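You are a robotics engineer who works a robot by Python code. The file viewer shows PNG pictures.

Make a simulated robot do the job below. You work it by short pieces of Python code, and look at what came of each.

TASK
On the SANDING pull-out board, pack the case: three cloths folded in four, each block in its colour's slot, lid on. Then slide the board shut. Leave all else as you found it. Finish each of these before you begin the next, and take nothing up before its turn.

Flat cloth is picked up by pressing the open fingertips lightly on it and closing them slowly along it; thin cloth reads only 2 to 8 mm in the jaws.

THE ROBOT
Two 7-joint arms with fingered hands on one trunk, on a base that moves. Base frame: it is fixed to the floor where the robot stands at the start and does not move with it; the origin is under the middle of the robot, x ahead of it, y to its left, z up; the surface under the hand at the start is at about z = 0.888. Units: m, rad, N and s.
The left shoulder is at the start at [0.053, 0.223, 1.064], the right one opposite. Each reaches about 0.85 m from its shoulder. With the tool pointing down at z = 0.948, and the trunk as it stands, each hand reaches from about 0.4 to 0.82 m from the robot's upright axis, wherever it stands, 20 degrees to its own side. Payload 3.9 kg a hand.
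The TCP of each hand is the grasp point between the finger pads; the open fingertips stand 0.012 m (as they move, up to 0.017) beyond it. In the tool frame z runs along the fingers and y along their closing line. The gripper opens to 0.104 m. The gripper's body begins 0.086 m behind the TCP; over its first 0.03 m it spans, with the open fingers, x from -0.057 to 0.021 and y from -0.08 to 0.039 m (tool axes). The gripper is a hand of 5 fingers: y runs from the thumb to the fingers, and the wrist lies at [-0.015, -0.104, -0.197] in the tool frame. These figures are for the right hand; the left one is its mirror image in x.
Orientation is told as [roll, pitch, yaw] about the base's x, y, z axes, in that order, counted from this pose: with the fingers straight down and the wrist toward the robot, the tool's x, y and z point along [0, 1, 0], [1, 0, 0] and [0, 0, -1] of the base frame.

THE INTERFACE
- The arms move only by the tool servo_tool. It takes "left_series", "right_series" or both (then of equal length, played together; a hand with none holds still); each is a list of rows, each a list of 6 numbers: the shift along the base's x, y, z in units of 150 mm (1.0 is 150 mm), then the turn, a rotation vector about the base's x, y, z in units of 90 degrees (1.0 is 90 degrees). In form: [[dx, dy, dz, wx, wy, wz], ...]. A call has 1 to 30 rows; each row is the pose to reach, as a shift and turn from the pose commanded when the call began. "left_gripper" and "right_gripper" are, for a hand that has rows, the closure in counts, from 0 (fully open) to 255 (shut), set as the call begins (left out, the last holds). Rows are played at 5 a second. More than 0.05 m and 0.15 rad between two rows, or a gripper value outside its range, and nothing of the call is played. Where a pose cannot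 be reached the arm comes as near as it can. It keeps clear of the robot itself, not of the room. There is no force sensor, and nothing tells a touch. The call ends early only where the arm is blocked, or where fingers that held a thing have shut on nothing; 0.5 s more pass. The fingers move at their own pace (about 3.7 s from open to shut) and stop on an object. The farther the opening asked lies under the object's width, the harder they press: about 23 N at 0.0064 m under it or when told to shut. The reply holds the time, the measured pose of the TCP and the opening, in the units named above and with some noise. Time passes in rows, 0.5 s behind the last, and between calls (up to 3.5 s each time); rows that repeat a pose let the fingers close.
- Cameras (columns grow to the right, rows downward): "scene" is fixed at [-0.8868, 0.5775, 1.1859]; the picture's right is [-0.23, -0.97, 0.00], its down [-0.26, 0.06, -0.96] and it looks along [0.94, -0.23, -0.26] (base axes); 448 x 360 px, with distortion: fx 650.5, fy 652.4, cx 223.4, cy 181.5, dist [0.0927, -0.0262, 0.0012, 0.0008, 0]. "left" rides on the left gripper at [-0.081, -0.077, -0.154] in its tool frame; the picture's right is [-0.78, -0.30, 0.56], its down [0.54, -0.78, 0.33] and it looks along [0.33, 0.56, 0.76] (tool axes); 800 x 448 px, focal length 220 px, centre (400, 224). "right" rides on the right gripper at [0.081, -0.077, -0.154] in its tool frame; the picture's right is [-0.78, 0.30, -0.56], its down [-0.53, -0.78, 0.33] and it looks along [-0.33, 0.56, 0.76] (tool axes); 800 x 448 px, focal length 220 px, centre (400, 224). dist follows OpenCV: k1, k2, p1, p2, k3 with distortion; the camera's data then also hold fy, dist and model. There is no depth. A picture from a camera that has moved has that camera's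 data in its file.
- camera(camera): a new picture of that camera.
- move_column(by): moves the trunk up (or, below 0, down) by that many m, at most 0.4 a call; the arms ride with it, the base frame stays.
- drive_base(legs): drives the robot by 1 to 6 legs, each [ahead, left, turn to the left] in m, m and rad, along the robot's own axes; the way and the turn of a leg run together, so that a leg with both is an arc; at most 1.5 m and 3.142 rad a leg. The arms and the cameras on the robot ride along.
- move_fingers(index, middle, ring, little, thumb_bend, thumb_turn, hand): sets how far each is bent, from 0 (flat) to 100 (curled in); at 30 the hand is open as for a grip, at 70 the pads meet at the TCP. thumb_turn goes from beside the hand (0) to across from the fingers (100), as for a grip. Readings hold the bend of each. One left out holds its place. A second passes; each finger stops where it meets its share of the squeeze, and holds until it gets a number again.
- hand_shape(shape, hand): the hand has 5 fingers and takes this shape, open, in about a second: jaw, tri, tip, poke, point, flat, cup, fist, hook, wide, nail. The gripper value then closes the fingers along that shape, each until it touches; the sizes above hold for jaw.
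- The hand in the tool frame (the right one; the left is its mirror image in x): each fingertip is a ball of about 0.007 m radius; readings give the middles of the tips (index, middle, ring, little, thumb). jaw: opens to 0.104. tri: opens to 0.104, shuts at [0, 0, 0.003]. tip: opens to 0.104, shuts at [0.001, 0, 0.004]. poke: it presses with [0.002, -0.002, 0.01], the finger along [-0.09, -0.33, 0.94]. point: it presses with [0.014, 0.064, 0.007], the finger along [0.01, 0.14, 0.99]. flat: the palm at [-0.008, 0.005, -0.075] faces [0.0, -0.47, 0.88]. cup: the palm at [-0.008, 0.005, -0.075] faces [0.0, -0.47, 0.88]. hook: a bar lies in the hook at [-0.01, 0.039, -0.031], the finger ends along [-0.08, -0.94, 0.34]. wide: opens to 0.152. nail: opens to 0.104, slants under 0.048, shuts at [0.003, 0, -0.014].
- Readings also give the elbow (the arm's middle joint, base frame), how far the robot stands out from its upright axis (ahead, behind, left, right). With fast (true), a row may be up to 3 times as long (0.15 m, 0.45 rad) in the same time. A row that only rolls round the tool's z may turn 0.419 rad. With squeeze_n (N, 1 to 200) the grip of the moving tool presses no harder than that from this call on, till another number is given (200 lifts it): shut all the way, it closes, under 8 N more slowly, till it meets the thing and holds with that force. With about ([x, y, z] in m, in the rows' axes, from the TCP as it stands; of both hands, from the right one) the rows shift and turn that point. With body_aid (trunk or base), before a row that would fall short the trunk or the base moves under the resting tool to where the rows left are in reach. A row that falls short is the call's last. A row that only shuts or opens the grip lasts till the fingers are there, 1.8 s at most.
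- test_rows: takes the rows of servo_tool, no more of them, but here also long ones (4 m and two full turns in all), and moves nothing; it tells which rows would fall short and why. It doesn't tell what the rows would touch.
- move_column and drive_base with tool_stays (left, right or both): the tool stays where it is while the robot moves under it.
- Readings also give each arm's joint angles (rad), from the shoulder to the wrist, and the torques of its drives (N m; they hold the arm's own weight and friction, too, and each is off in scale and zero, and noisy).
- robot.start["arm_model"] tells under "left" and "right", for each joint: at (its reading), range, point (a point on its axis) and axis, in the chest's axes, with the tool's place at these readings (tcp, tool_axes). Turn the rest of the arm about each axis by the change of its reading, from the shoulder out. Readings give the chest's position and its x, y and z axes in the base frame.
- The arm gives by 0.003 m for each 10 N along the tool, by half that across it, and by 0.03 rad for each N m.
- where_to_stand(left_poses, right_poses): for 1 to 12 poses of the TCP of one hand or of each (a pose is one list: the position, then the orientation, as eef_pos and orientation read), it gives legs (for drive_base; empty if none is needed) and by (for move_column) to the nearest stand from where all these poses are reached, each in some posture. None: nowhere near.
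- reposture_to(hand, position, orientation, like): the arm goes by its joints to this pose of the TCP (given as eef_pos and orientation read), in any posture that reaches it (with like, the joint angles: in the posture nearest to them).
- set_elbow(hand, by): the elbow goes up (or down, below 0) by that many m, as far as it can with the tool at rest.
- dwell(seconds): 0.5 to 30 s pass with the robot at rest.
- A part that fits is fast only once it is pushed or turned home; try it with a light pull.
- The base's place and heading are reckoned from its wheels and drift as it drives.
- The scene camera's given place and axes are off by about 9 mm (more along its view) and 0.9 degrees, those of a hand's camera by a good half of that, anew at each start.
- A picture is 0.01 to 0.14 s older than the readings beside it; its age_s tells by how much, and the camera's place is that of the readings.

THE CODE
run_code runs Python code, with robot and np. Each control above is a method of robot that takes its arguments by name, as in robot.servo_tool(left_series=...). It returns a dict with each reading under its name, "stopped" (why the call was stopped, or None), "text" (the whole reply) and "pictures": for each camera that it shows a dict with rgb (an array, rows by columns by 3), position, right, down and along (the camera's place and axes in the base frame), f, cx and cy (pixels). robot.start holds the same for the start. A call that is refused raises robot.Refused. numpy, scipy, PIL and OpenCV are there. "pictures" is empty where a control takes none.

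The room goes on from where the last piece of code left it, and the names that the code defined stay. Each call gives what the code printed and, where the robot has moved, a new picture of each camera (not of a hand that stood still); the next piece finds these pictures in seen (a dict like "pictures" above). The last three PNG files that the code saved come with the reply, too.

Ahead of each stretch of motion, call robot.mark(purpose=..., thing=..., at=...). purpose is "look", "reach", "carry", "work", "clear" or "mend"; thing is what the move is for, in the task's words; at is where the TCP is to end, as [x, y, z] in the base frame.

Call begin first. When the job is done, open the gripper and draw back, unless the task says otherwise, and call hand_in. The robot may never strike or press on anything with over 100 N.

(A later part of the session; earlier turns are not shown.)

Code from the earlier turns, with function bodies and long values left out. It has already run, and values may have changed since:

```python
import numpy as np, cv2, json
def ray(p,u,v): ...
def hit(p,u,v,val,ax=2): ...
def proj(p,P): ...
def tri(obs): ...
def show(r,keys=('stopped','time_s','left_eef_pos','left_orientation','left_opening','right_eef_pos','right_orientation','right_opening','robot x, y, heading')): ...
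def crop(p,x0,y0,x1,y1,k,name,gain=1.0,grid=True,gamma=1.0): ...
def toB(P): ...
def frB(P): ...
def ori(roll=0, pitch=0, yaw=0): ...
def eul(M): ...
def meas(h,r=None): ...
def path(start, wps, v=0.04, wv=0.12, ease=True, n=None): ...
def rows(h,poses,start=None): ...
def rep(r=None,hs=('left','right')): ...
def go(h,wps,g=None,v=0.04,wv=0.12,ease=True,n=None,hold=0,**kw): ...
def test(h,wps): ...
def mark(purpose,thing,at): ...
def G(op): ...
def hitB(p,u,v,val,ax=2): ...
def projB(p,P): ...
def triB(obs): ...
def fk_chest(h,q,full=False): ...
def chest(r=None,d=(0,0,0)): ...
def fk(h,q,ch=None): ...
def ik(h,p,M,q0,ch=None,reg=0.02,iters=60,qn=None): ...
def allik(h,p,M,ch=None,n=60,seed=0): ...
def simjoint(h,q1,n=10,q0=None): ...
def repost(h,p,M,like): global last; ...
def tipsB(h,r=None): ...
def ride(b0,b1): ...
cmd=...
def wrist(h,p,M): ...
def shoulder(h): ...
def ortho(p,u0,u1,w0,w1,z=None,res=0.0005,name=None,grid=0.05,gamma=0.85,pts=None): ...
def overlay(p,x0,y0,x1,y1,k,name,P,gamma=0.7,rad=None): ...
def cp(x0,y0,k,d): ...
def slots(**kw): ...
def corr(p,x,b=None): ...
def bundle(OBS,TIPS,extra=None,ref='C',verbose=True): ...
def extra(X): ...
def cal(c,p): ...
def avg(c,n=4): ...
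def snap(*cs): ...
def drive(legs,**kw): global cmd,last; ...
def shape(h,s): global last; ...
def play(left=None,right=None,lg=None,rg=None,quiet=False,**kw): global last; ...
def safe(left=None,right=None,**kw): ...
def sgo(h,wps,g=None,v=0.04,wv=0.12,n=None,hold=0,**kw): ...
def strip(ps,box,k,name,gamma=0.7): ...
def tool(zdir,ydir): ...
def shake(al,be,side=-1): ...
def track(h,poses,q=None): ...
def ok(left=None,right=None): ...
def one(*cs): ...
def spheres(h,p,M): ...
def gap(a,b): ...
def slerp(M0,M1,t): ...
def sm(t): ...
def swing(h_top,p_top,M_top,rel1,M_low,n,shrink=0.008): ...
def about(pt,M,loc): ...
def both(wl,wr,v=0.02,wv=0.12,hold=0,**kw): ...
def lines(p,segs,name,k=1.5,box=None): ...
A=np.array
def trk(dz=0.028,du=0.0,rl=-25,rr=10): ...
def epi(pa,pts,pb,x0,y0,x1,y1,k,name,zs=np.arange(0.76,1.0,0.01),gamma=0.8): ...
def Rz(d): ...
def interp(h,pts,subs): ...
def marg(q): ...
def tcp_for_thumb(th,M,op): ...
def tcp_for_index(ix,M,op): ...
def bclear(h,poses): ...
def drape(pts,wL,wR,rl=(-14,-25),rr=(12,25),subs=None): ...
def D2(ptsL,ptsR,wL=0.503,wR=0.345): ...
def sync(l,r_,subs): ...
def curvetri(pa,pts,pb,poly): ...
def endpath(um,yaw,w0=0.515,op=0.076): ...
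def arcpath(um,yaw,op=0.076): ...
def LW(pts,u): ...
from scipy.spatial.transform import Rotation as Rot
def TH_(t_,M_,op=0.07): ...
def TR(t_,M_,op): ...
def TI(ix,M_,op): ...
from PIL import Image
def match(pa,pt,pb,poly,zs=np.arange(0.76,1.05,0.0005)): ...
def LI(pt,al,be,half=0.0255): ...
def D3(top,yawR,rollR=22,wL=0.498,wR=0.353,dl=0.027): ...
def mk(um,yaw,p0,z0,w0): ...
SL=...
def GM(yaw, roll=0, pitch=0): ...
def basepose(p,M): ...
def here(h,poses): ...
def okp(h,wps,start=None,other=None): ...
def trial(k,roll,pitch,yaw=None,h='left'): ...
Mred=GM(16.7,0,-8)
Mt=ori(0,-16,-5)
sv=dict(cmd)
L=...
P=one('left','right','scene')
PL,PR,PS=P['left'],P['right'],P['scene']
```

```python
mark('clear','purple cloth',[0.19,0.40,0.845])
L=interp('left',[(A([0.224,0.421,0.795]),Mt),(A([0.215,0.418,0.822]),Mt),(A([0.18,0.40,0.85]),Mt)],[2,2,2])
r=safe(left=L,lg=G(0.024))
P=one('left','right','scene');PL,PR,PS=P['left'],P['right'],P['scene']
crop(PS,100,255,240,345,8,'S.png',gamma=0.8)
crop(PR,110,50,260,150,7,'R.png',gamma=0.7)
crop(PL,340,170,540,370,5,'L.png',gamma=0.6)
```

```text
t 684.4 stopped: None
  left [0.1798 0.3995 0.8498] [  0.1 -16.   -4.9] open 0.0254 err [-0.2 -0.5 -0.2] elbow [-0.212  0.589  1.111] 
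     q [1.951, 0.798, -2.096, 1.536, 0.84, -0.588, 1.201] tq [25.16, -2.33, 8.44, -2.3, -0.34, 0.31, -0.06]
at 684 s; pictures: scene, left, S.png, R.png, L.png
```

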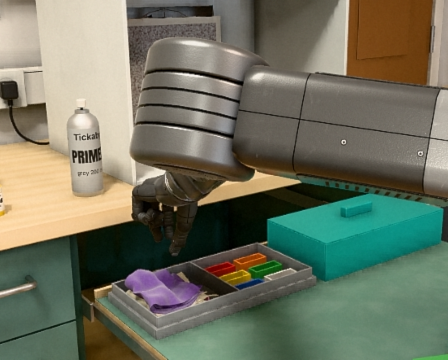

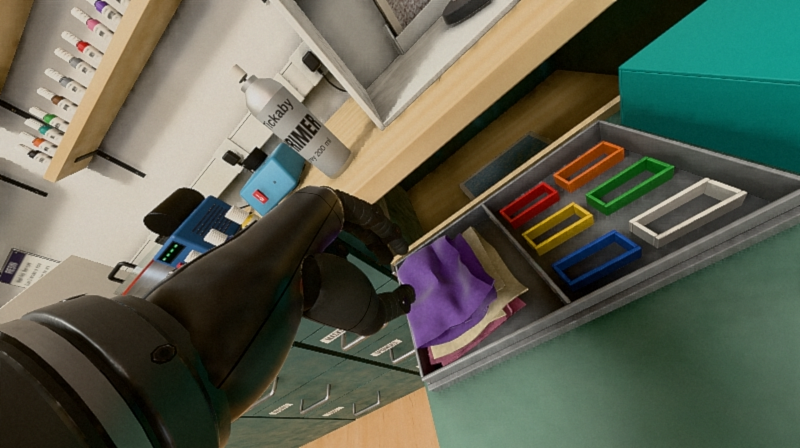

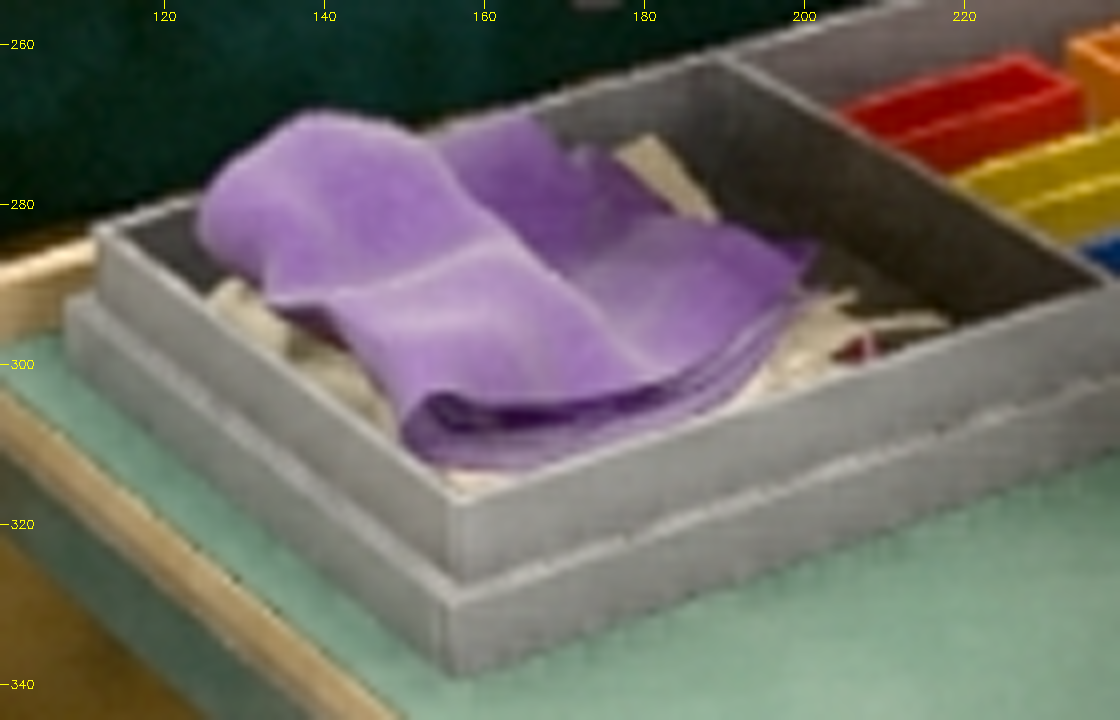

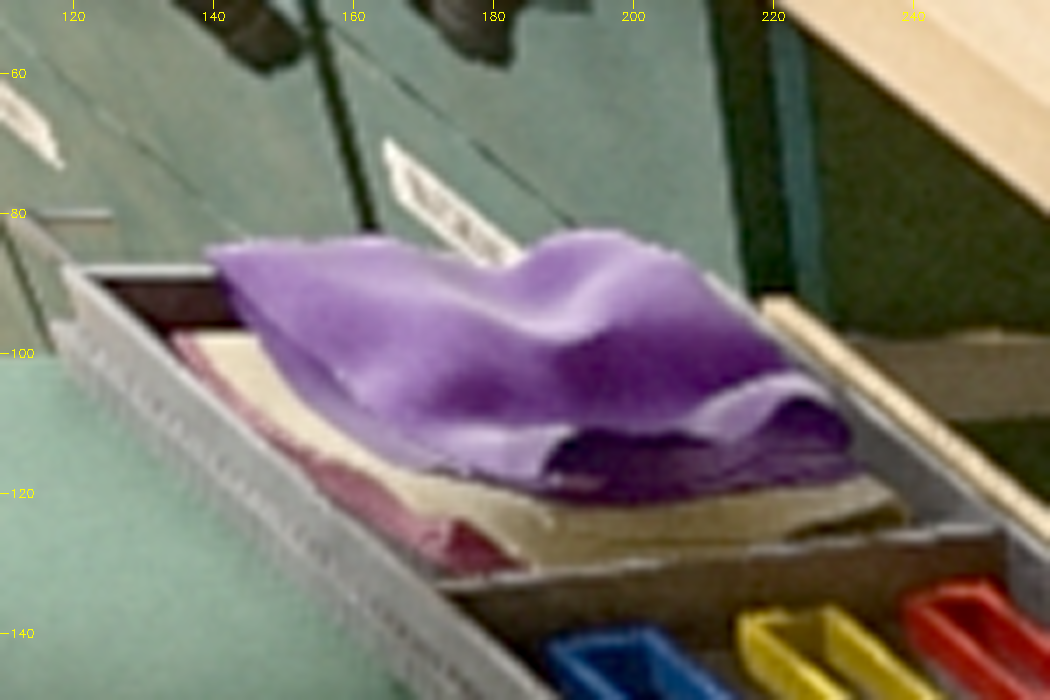

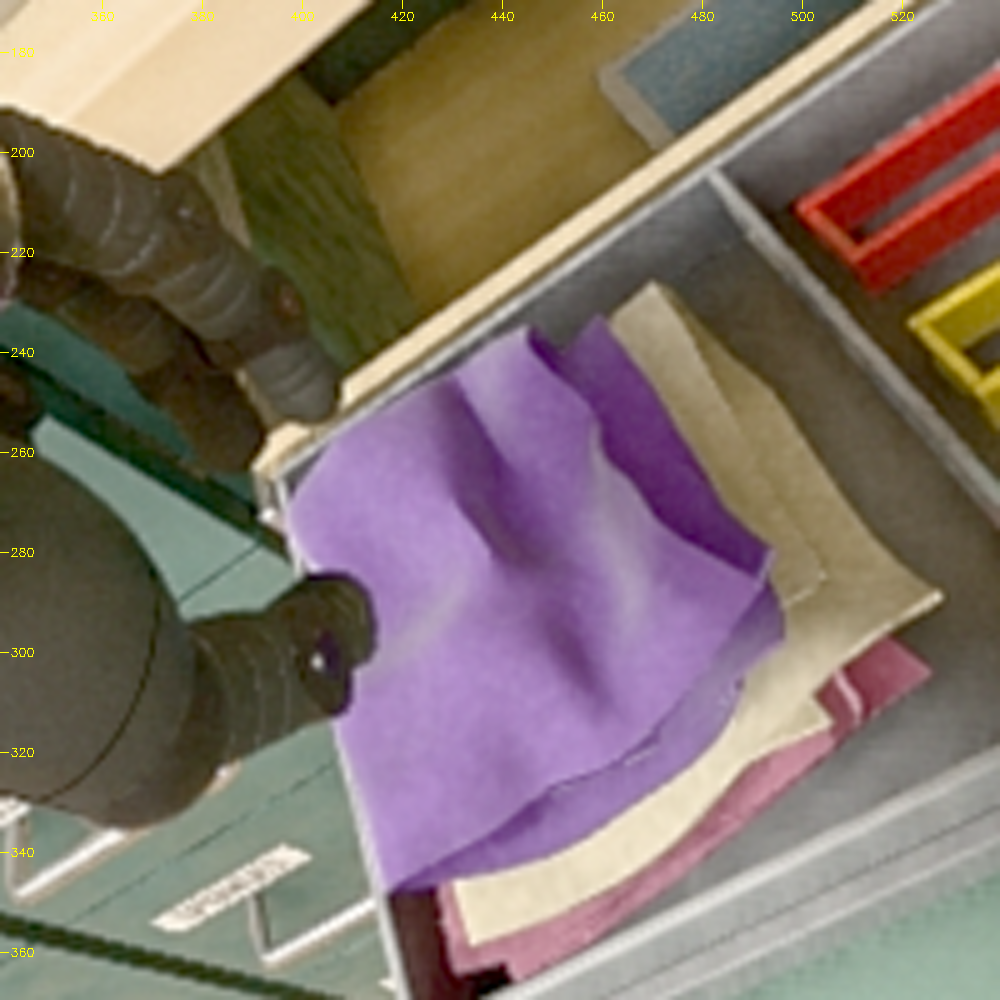

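```python
PSL1=PL
mark('reach','red block',[-0.168,0.175,0.762])
r=sgo('left',[(A([0.10,0.35,0.855]),ori(0,-14,0)),(A([-0.145,0.19,0.84]),Mred),(A([-0.168,0.175,0.80]),Mred)],g=G(0.04),v=0.04,wv=0.14,hold=1)
P=one('left');PL=P['left']
from scipy.ndimage import map_coordinates,gaussian_filter
from scipy.optimize import least_squares
def boxV(c,Mx,dims):
    s=A([[i,j,k] for i in(-1,1) for j in(-1,1) for k in(-1,1)],float)
    return c+(s*A(dims)/2)@Mx.T
EDG=[(a,b) for a in range(8) for b in range(a+1,8) if bin(a^b).count('1')==1]
def drawseg(p,segs,x0,y0,x1,y1,k,name,gamma=0.7):
    crop(p,x0,y0,x1,y1,k,name,gamma=gamma);c=np.array(Image.open(name).convert('RGB'))
    for a,b,col in segs:
        q=projB(p,A([a,b]));q=((q-[x0,y0]+.5)*k*16).astype(int)
        cv2.line(c,tuple(map(int,q[0])),tuple(map(int,q[1])),col,1,cv2.LINE_AA,4)
    Image.fromarray(c).save(name)
def visedges(p,c,Mx,dims):
    cam=toB(A(p['position']));loc=(cam-c)@Mx;V=boxV(c,Mx,dims);out=[]
    for a,b in EDG:
        ax=[2,1,0][(a^b).bit_length()-1];n=0
        for j in range(3):
            if j==ax: continue
            sg=1 if (a>>(2-j))&1 else -1
            n+=sg*loc[j]>dims[j]/2
        if n: out.append((a,b,n))
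    return V,out
def boxsegs(p,c,Mx,dims,col=(255,255,255)):
    V,E=visedges(p,c,Mx,dims);return [(V[a],V[b],col) for a,b,n in E]
DB=[0.0155,0.050,0.04]
drawseg(PL,boxsegs(PL,A([-0.1679,0.1753,0.752]),Rz(16.7),DB)+boxsegs(PL,A([-0.142,0.111,0.752]),Rz(9.6),DB),370,195,550,330,6,'L.png')
```

```text
t 687.2 stopped: None
  left [-0.1682  0.1752  0.8   ] [ 0.3 -8.2 16.6] open 0.0405 err [-0.2  0.2  0. ] elbow [-0.123  0.37   1.097] 
     q [1.84, 0.068, -1.998, 2.37, 0.965, -1.888, 2.625] tq [18.77, 0.19, 6.27, 1.16, -0.38, -0.45, -0.08]
at 687 s; pictures: scene, left, L.png
```

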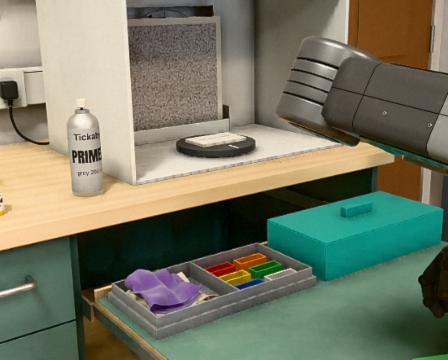

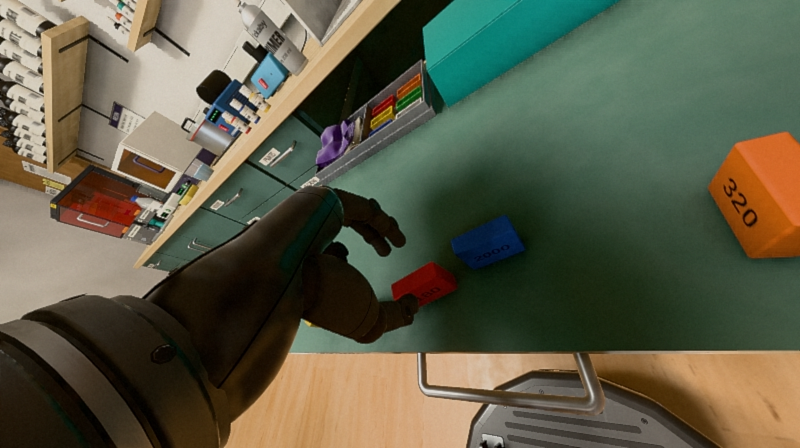

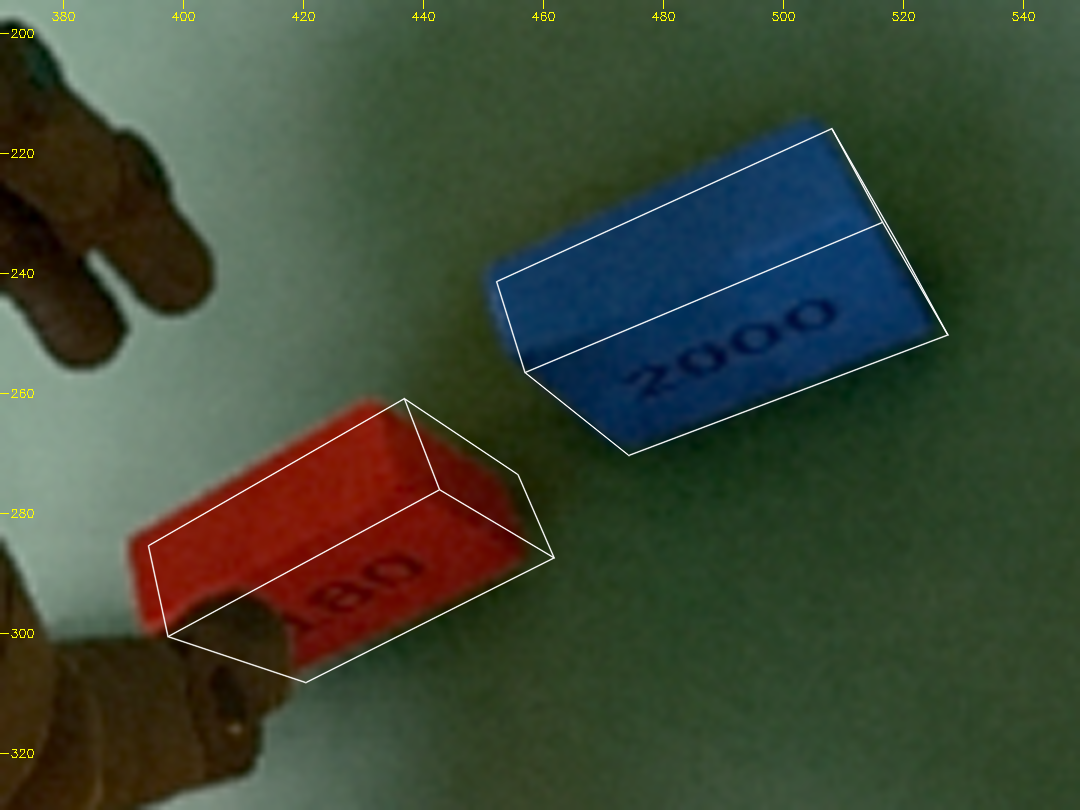

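```python
import colorsys
def hsv(c): 
    c=np.clip(c,0,255)/255;h,s,v=colorsys.rgb_to_hsv(*c);return h*360,s,v
def iscol(k,c):
    h,s,v=hsv(c)
    return {'red':(h<16 or h>340) and s>0.6,'orange':12<h<40 and s>0.65 and v>0.25,'yellow':38<h<66 and s>0.6 and v>0.25,'green':95<h<150 and s>0.55,'blue':195<h<245 and s>0.55,'white':s<0.3 and v>0.3}[k]
def ismat(c):
    h,s,v=hsv(c);return 65<h<185 and s>0.08
def edgepts(p,k,c,Mx,dims,R=4.0,bg=ismat,step=1.5):
    im=p['rgb'].astype(float);V,E=visedges(p,c,Mx,dims);cc=projB(p,c)[0];obs=[]
    ts=np.arange(-R,R+.01,0.25)
    for a,b,n in E:
        if n!=1: continue
        qa,qb=projB(p,A([V[a],V[b]]));Ln=np.linalg.norm(qb-qa)
        if Ln<8: continue
        d=(qb-qa)/Ln;nn=A([-d[1],d[0]]);nn*=np.sign(nn@(qa-cc))
        for s in np.arange(3.5,Ln-3.5,step):
            q=qa+d*s;X=q+ts[:,None]*nn
            if X.min()<1 or X[:,0].max()>im.shape[1]-2 or X[:,1].max()>im.shape[0]-2: continue
            pr=np.stack([map_coordinates(im[...,ch],[X[:,1],X[:,0]],order=1) for ch in range(3)],1)
            ci,co=pr[:4].mean(0),pr[-4:].mean(0)
            if not(iscol(k,ci) and bg(co)) or np.linalg.norm(ci-co)<18: continue
            al=(pr-co)@(ci-co)/((ci-co)@(ci-co));j=np.where((al[:-1]>=.5)&(al[1:]<.5))[0]
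            if len(j)!=1: continue
            j=j[0];t=ts[j]+0.25*(al[j]-.5)/(al[j]-al[j+1]);obs.append((a,b,q+t*nn))
    return obs
def eres(p,obs,V):
    Q=projB(p,V);out=[]
    for a,b,q in obs:
        d=Q[b]-Q[a];d/=np.linalg.norm(d);out.append(d[0]*(q-Q[a])[1]-d[1]*(q-Q[a])[0])
    return A(out)
def fitbox(pics,k,x0,model,Rs=(6,4,3,3),bg=ismat,prior=None):
    x=A(x0,float)
    for R in Rs:
        O=[edgepts(p,k,*model(x),R=R,bg=bg) for p in pics]
        f=lambda x:np.concatenate([eres(p,o,boxV(*model(x))) for p,o in zip(pics,O) if o]+([prior(x)] if prior else []))
        s=least_squares(f,x,loss='soft_l1',f_scale=0.3,x_scale=np.where(np.abs(x)>2,1,0.001));x=s.x
    return x,sum(map(len,O)),round(float(np.sqrt(np.mean(s.fun**2))),2),O
def standing(x,dims=None):
    d=DB if dims is None else dims
    return A([x[0],x[1],0.732+d[2]/2]),Rz(x[2]),d
for k,x0 in [('red',[-0.1665,0.179,16.7]),('blue',[-0.141,0.112,9.6]),('orange',[-0.1557,-0.031,81.5])]:
    x,n,e,O=fitbox([PL],k,x0+DB,lambda x:standing(x,x[3:6]));print(k,np.round(x,4),n,e,sorted(set((a,b) for a,b,q in O[0])))
```

```text
red [-0.1674  0.1784 16.3755  0.0151  0.049   0.0428] 78 0.13 [(0, 2), (0, 4), (3, 7), (4, 5), (5, 7)]
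blue [-0.1418  0.1118  9.9491  0.0139  0.0492  0.0454] 108 0.13 [(0, 2), (0, 4), (2, 3), (3, 7), (4, 5), (5, 7)]
orange [-0.1551 -0.0301 81.1087  0.0149  0.0488  0.0431] 149 0.07 [(1, 3), (1, 5), (2, 6), (4, 5), (4, 6)]
at 687 s; pictures: none, as the robot has not moved
```

```python
DB=[0.015,0.049,0.043]
TIP=A([0.0003,-0.0008,0.0037])
def grasp(h,k,x,roll=0,pitch=0,zt=0.764,sq=12,lift=0.022,n=5):
    M=GM(x[2],roll,pitch);tip=TIP*([1,1,1] if h=='left' else [-1,1,1]);p=A([x[0],x[1],zt])-M@tip
    mark('reach',k+' block',p)
    g='lg' if h=='left' else 'rg'
    L=interp(h,[(p+A([0,0,0.018]),M),(p,M)],[2,n-2])
    safe(**{h:L,g:G(0.028)},quiet=True)
    r=safe(**{h:[(p,M)]*3,g:255},squeeze_n=sq,quiet=True)
    P0=one(h)[h]
    mark('carry',k+' block',[*SL[k],0.77])
    r=safe(**{h:interp(h,[(p+A([0,0,lift]),M)],[3])})
    print(r[h+'_fingertips'])
    return P0,one(h)[h]
x,n,e,O=fitbox([PL],'red',[-0.1674,0.1784,16.4],standing);print(x,n,e)
xb=x
P0,P1=grasp('left','red',xb,0,-8)
def free(x): return A(x[:3]),Rot.from_euler('xyz',x[3:6],degrees=True).as_matrix(),DB
x0,n,e,O=fitbox([P0],'red',xb,standing);print('on table',x0,n,e)
x1,n,e,O=fitbox([P1],'red',[xb[0],xb[1],0.7535+0.022,0,0,xb[2]],lambda x:free([x[0],x[1],x[2],x[3],x[4],x[5]]),prior=lambda x:A([(x[2]-0.7755)/0.002,x[3]/5,x[4]/10]));print('lifted',np.round(x1,4),n,e)
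drawseg(P1,boxsegs(P1,*free(x1)),360,220,480,320,9,'L.png',gamma=0.6)
```

```text
[-0.1674  0.1783 16.408 ] 77 0.13
t 691.7 stopped: None
  left [-0.1672  0.1774  0.7903] [ 0.3 -8.1 16.6] open 0.0095 err [-0.1 -0.7  0.5] elbow [-0.123  0.372  1.091] 
     q [1.82, 0.072, -2.028, 2.363, 0.93, -1.878, 2.627] tq [18.64, -0.6, 6.22, 0.91, -0.3, -0.59, -0.03]
[[-0.0095, 0.0113, 0.003], [0.0091, 0.0097, 0.0036], [0.0251, -0.0052, -0.0652], [0.0371, -0.0059, -0.0711], [0.0005, -0.0143, 0.003]]
on table [-0.1662  0.1796 26.9063] 52 0.77
lifted [-0.1659  0.1789  0.7751 -2.5477 -5.4341 20.3271] 57 0.25
at 692 s; pictures: scene, left, L.png
```

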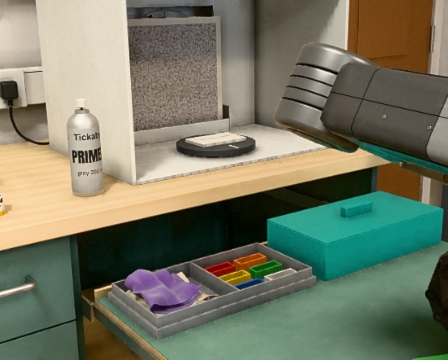

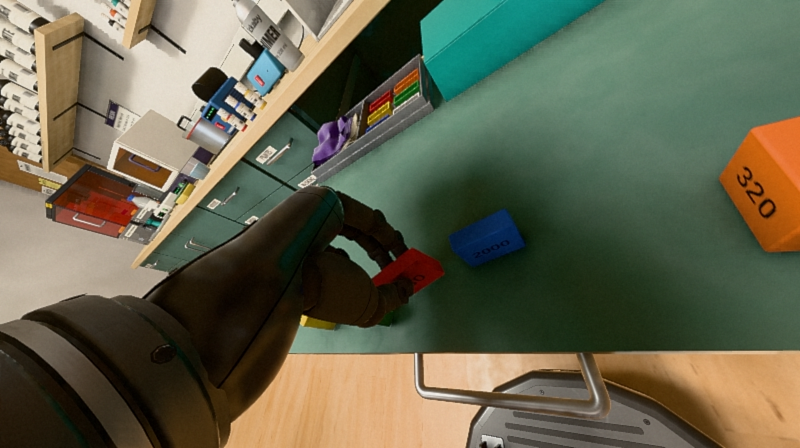

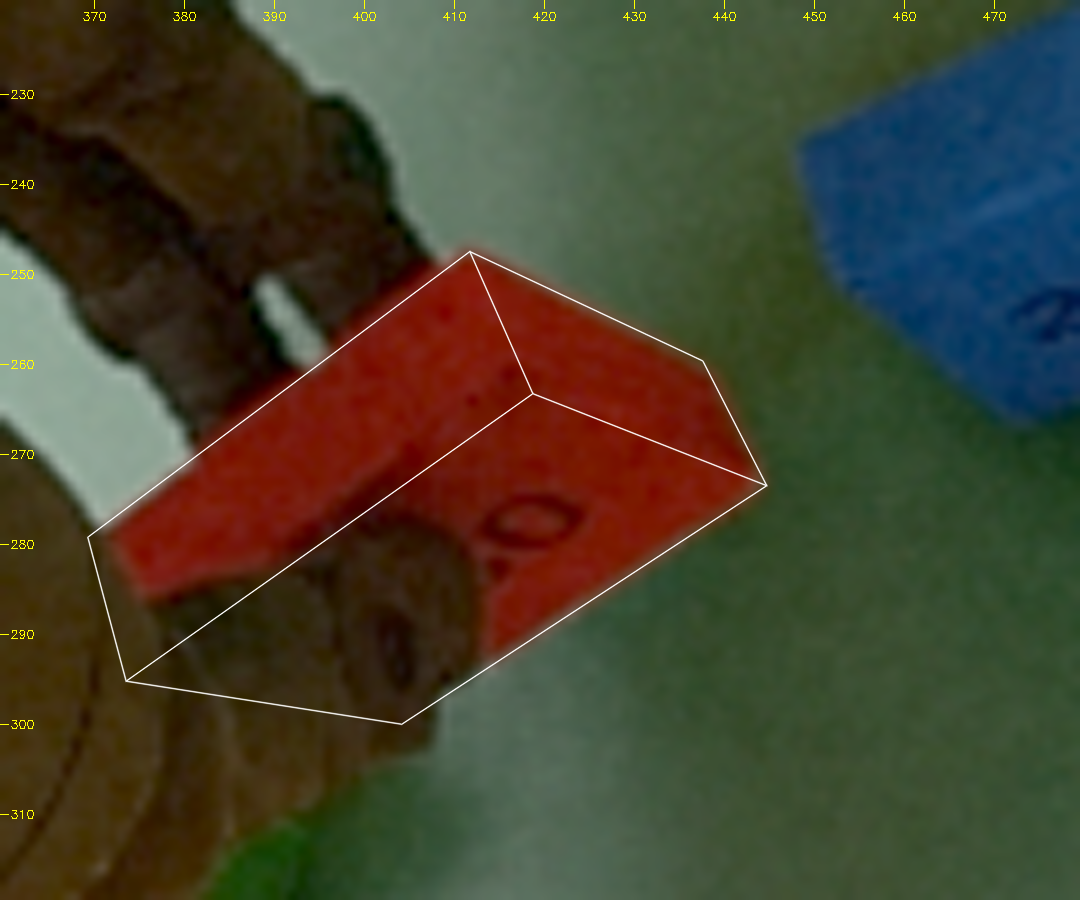

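```python
def edgepts(p,k,c,Mx,dims,R=4.0,bg=ismat,step=1.5,anybg=((5,7),),only=None):
    im=p['rgb'].astype(float);V,E=visedges(p,c,Mx,dims);cc=projB(p,c)[0];obs=[]
    ts=np.arange(-R,R+.01,0.25)
    for a,b,n in E:
        if n!=1 or (only and (a,b) not in only): continue
        qa,qb=projB(p,A([V[a],V[b]]));Ln=np.linalg.norm(qb-qa)
        if Ln<5: continue
        d=(qb-qa)/Ln;nn=A([-d[1],d[0]]);nn*=np.sign(nn@(qa-cc));m=min(3.5,Ln/4)
        for s in np.arange(m,Ln-m,step):
            q=qa+d*s;X=q+ts[:,None]*nn
            if X.min()<1 or X[:,0].max()>im.shape[1]-2 or X[:,1].max()>im.shape[0]-2: continue
            pr=np.stack([map_coordinates(im[...,ch],[X[:,1],X[:,0]],order=1) for ch in range(3)],1)
            ci,co=pr[:4].mean(0),pr[-4:].mean(0)
            if not(iscol(k,ci) and (bg(co) or ((a,b) in anybg and not iscol(k,co)))) or np.linalg.norm(ci-co)<18: continue
            al=(pr-co)@(ci-co)/((ci-co)@(ci-co));j=np.where((al[:-1]>=.5)&(al[1:]<.5))[0]
            if len(j)!=1: continue
            j=j[0];t=ts[j]+0.25*(al[j]-.5)/(al[j]-al[j+1]);obs.append((a,b,q+t*nn))
    return obs
for nm,Pq,z in(('P0',P0,0.7535),('P1',P1,0.7755)):
    x1,n,e,O=fitbox([Pq],'red',[xb[0],xb[1],z,0,-5,21],free,prior=lambda x:A([(x[2]-z)/0.002,x[3]/5,(x[4]+5)/10]));print(nm,np.round(x1,4),n,e,sorted(set((a,b) for a,b,q in O[0])))
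drawseg(P1,boxsegs(P1,*free(x1)),360,220,480,320,9,'L.png',gamma=0.6)
SO=[0.0237,0.0573];SI=[0.018,0.052]
def slotsegs(c,col=(255,255,255),z=0.7507,yaw=0):
    out=[]
    for d in (SO,SI):
        q=[A([c[0],c[1],z])+Rz(yaw)@A([i*d[0]/2,j*d[1]/2,0]) for i,j in[(-1,-1),(-1,1),(1,1),(1,-1)]]
        out+=[(q[i],q[(i+1)%4],col) for i in range(4)]
    return out
drawseg(PSL1,sum([slotsegs(SL[k]) for k in SL],[]),490,130,760,300,4,'S.png',gamma=0.6)
ortho(PSL1,0.135,0.27,0.16,0.31,z=0.7507,res=0.00015,name='O.png',grid=0.01,gamma=0.6);
```

```text
P0 [-0.1661  0.1791  0.7534 -1.4413 -4.142  21.7407] 70 0.18 [(0, 2), (0, 4), (4, 5), (5, 7)]
P1 [-0.1658  0.1791  0.7751 -3.2573 -4.7376 20.4796] 66 0.29 [(0, 2), (0, 4), (4, 5), (5, 7)]
at 692 s; pictures: L.png, S.png, O.png
```

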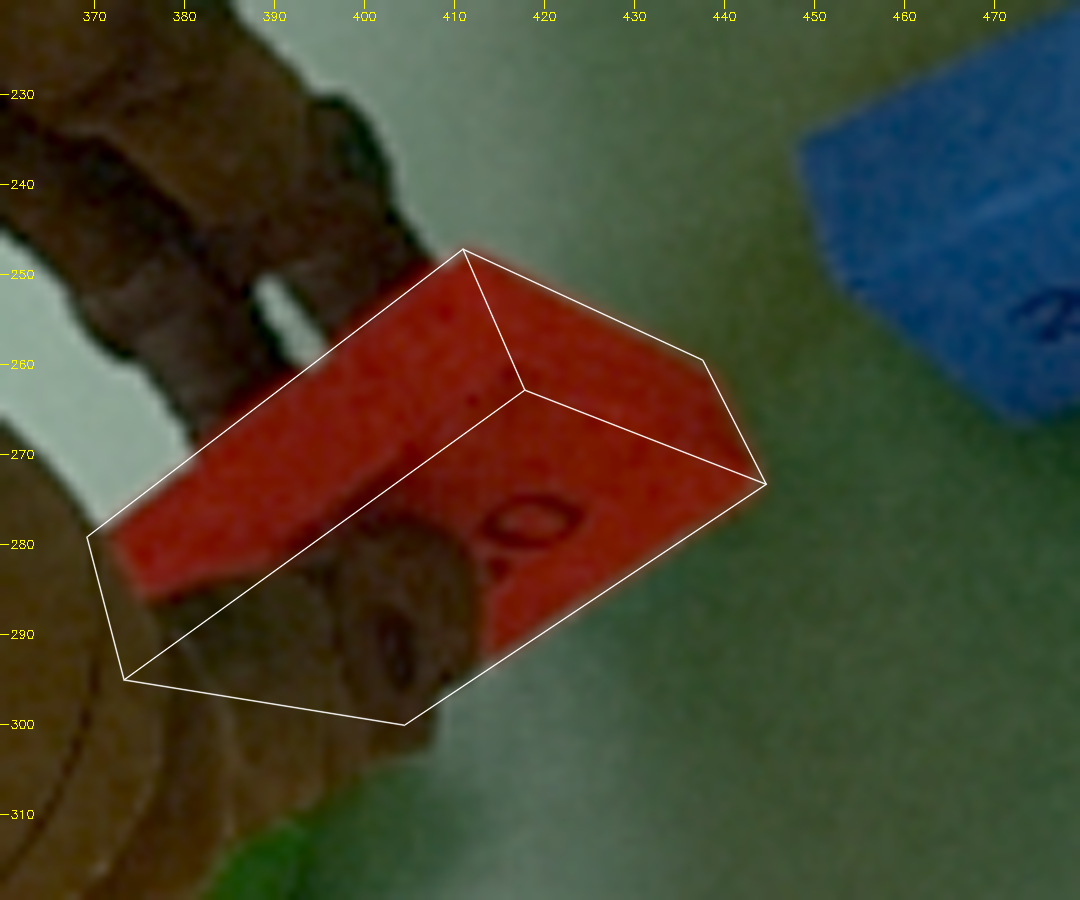

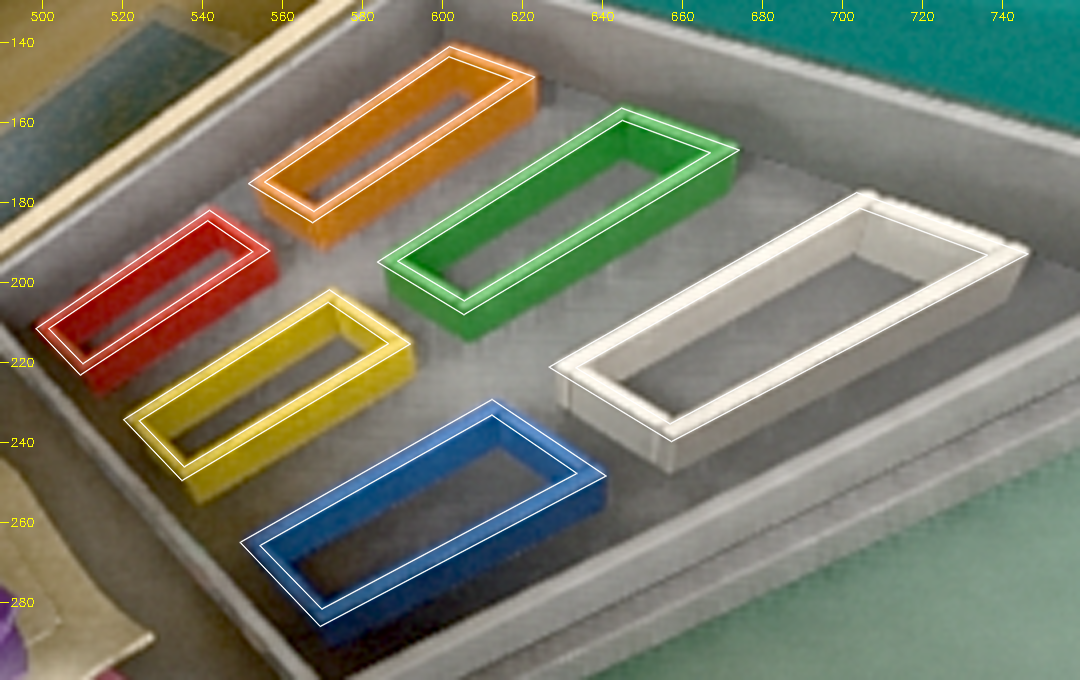

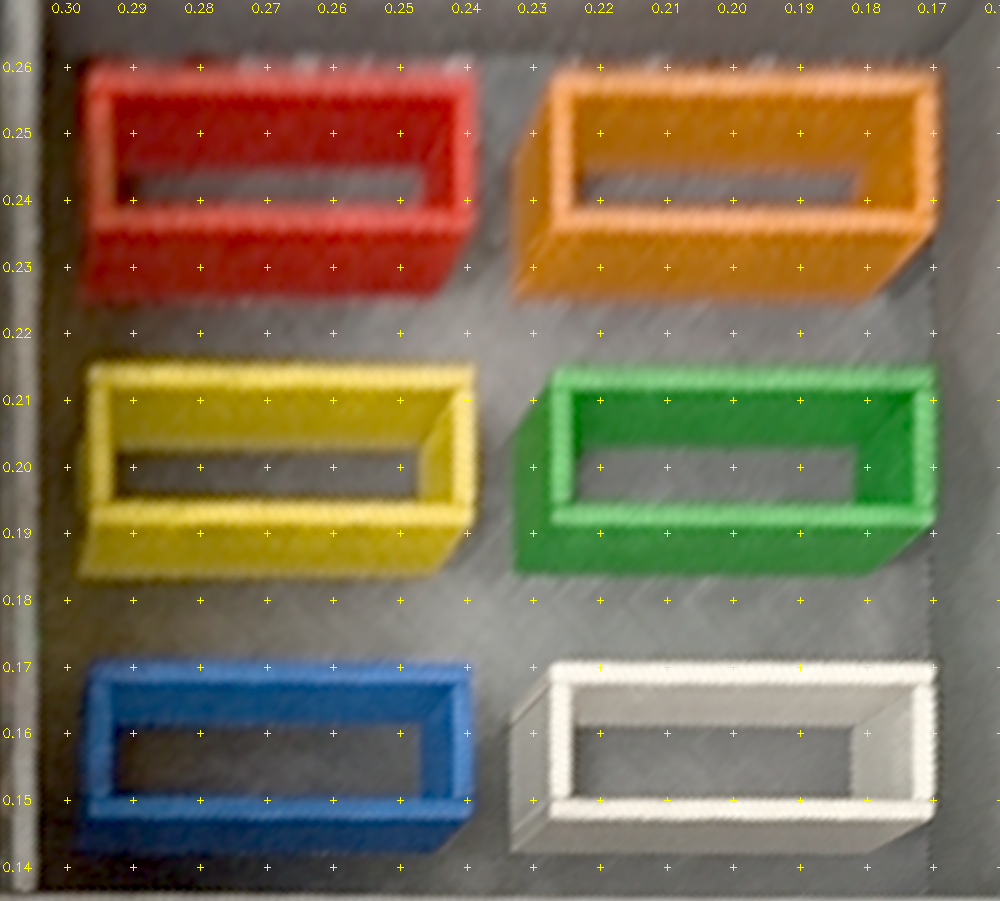

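```python
def inhand(h,x,pose=None):
    p,M=pose or meas(h);c,Mx,_=free(x);return M.T@(c-p),M.T@Mx
def handfor(T,c,Mx):
    M=Mx@T[1].T;return A(c)-M@T[0],M
def blockat(T,pose): return pose[0]+pose[1]@T[0],pose[1]@T[1],DB
ZS=0.7507
def slotpose(T,s,zb,tilt=0,yaw=0,roll=0):
    Mx=Rot.from_euler('xyz',[roll,tilt,yaw],degrees=True).as_matrix()
    return handfor(T,A([s[0],s[1],zb])+Mx@A([0,0,DB[2]/2]),Mx)
T=inhand('left',[-0.1659,0.1791,0.7751,-2.3,-4.5,21.1])
S0=[0.2472,0.268]
hv=slotpose(T,S0,ZS+0.006,tilt=-1.5);print(hv[0],eul(hv[1]))
p0=cmd['left'][0]
wps=[(p0+A([0.02,0.005,0.035]),cmd['left'][1]),(A([0.17,0.262,0.825]),hv[1]),(hv[0]+A([-0.012,0,0.018]),hv[1]),hv]
mark('carry','red block',hv[0])
r=sgo('left',wps,v=0.035,wv=0.12,hold=1)
P=one('left','right','scene');PL,PR,PS=P['left'],P['right'],P['scene']
bp=blockat(T,meas('left'))
drawseg(PL,boxsegs(PL,*bp)+slotsegs(S0,(0,255,255))+slotsegs([0.2032,0.268],(0,0,255))+slotsegs([0.2472,0.1988],(0,0,255)),360,195,520,330,7,'L.png',gamma=0.6)
drawseg(PR,boxsegs(PR,*bp)+slotsegs(S0,(0,255,255)),215,95,295,175,12,'R.png',gamma=0.6)
drawseg(PS,boxsegs(PS,*bp)+slotsegs(S0,(0,255,255)),185,215,275,300,11,'S.png',gamma=0.7)
```

```text
[0.2456 0.2662 0.7934] [ 2.3519 -4.9063 -4.5975]
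t 695.0 stopped: None
  left [0.2459 0.2656 0.7942] [ 2.6 -5.  -4.6] open 0.0097 err [ 0.2 -0.7  0.8] elbow [-0.127  0.429  1.072] 
     q [1.763, 0.248, -2.026, 0.899, 1.295, -0.695, 0.857] tq [31.24, -0.49, 6.15, -2.7, -0.39, 0.44, 0.05]
at 695 s; pictures: scene, left, L.png, R.png, S.png
```

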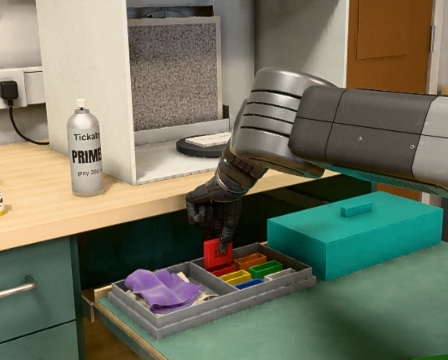

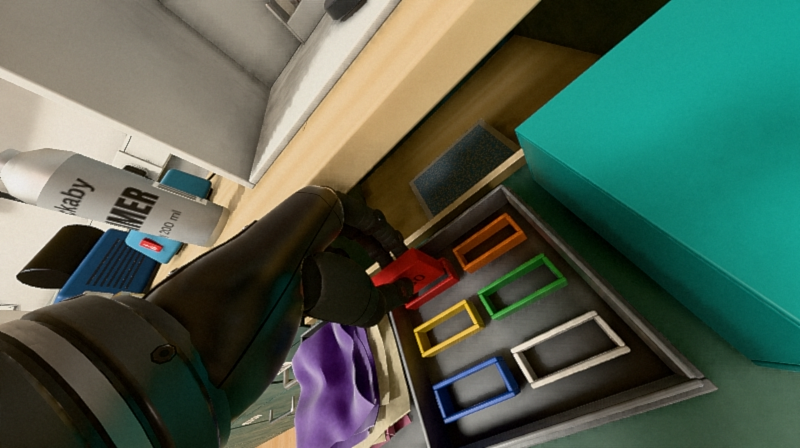

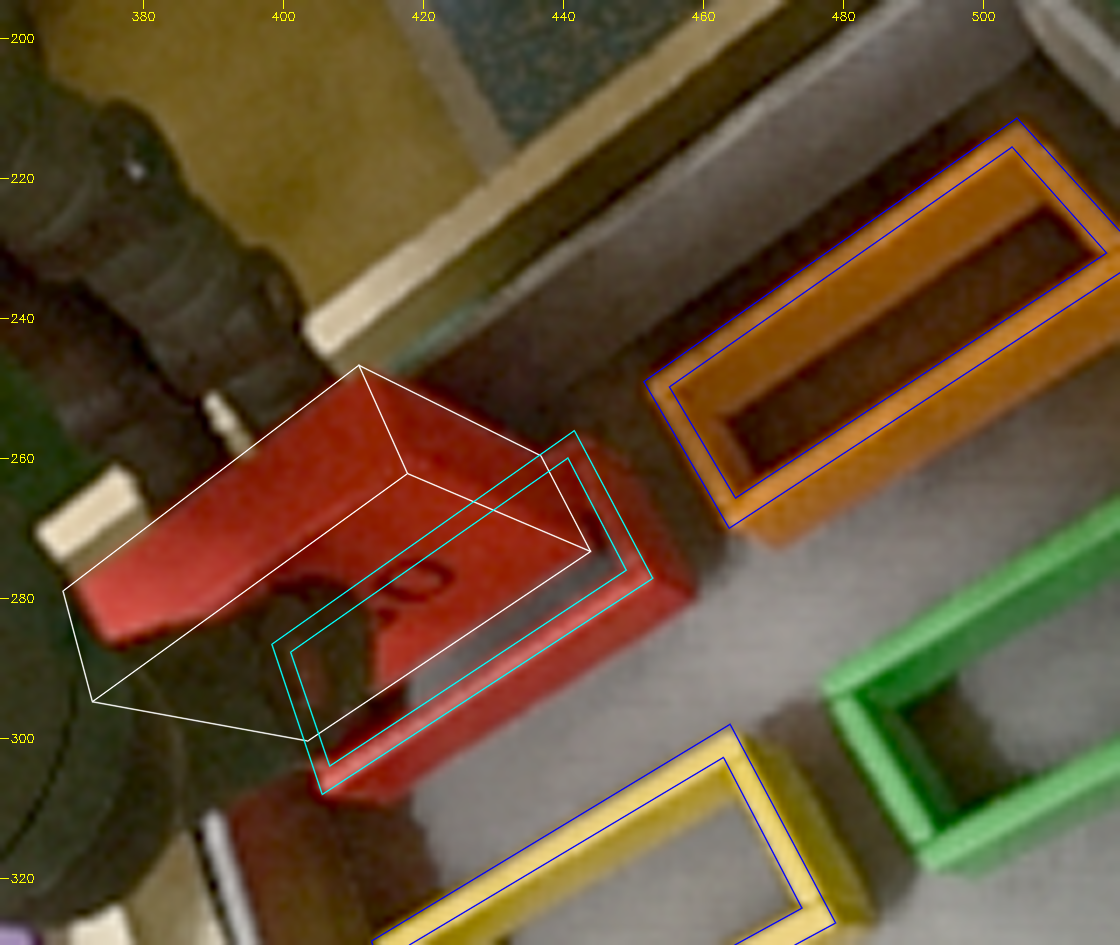

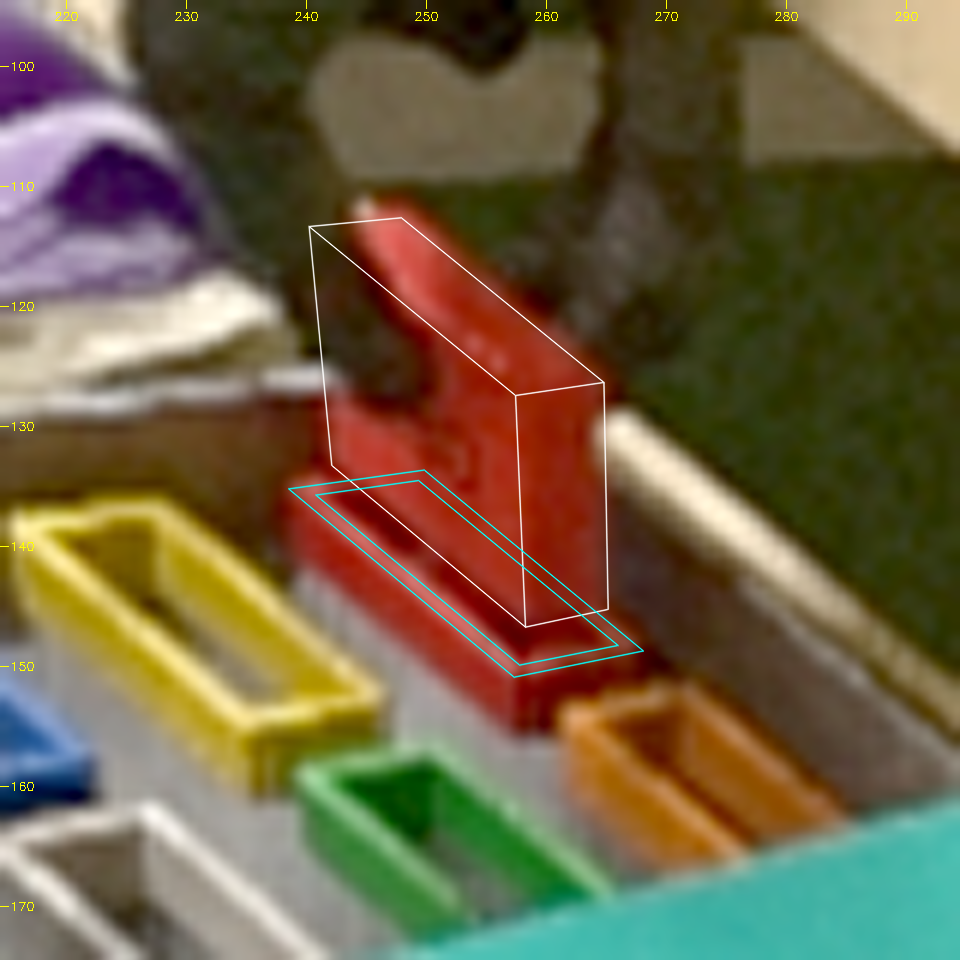

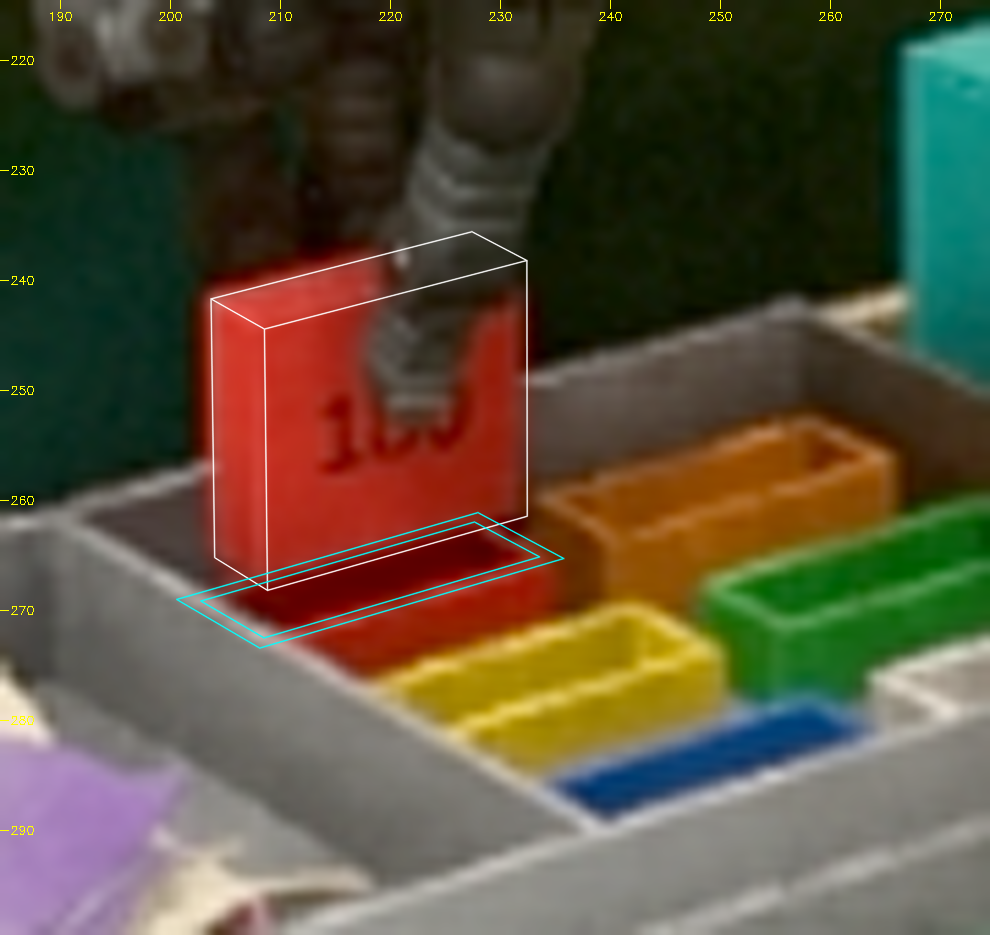

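```python
def insert(h,k,T,s,tilt=0,yaw=0,roll=0,zf=0.7378):
    err=meas(h)[0]-cmd[h][0];err[2]=0;err*=0.7
    pts=[slotpose(T,s,ZS+0.002,tilt,yaw,roll),slotpose(T,s,ZS-0.004,tilt,yaw,roll),slotpose(T,s,zf,tilt*0.5,yaw,roll)]
    pts=[(p-err,M) for p,M in pts]
    mark('carry',k+' block',pts[-1][0])
    r=safe(**{h:interp(h,pts,[1,2,2])})
    return r
r=insert('left','red',T,S0,tilt=-1.5)
P=one('left','right','scene');PL,PR,PS=P['left'],P['right'],P['scene']
bp=blockat(T,meas('left'))
drawseg(PL,boxsegs(PL,*bp)+slotsegs(S0,(0,255,255)),360,215,480,320,8,'L.png',gamma=0.6)
drawseg(PS,boxsegs(PS,*bp)+slotsegs(S0,(0,255,255)),185,215,275,300,9,'S.png',gamma=0.7)
print(r['left_fingertips'])
```

```text
t 696.4 stopped: None
  left [0.2456 0.2658 0.7742] [ 2.5 -3.9 -4.6] open 0.01 err [-0.3 -1.  -0.3] elbow [-0.127  0.423  1.058] 
     q [1.719, 0.229, -2.014, 0.848, 1.307, -0.684, 0.824] tq [31.74, -0.57, 6.27, -2.42, -0.35, 0.38, -0.01]
[[-0.0095, 0.0113, 0.003], [0.0091, 0.0091, 0.0033], [0.025, -0.004, -0.0659], [0.0371, -0.0059, -0.0711], [0.0003, -0.0142, 0.0032]]
at 696 s; pictures: scene, left, L.png, S.png
```

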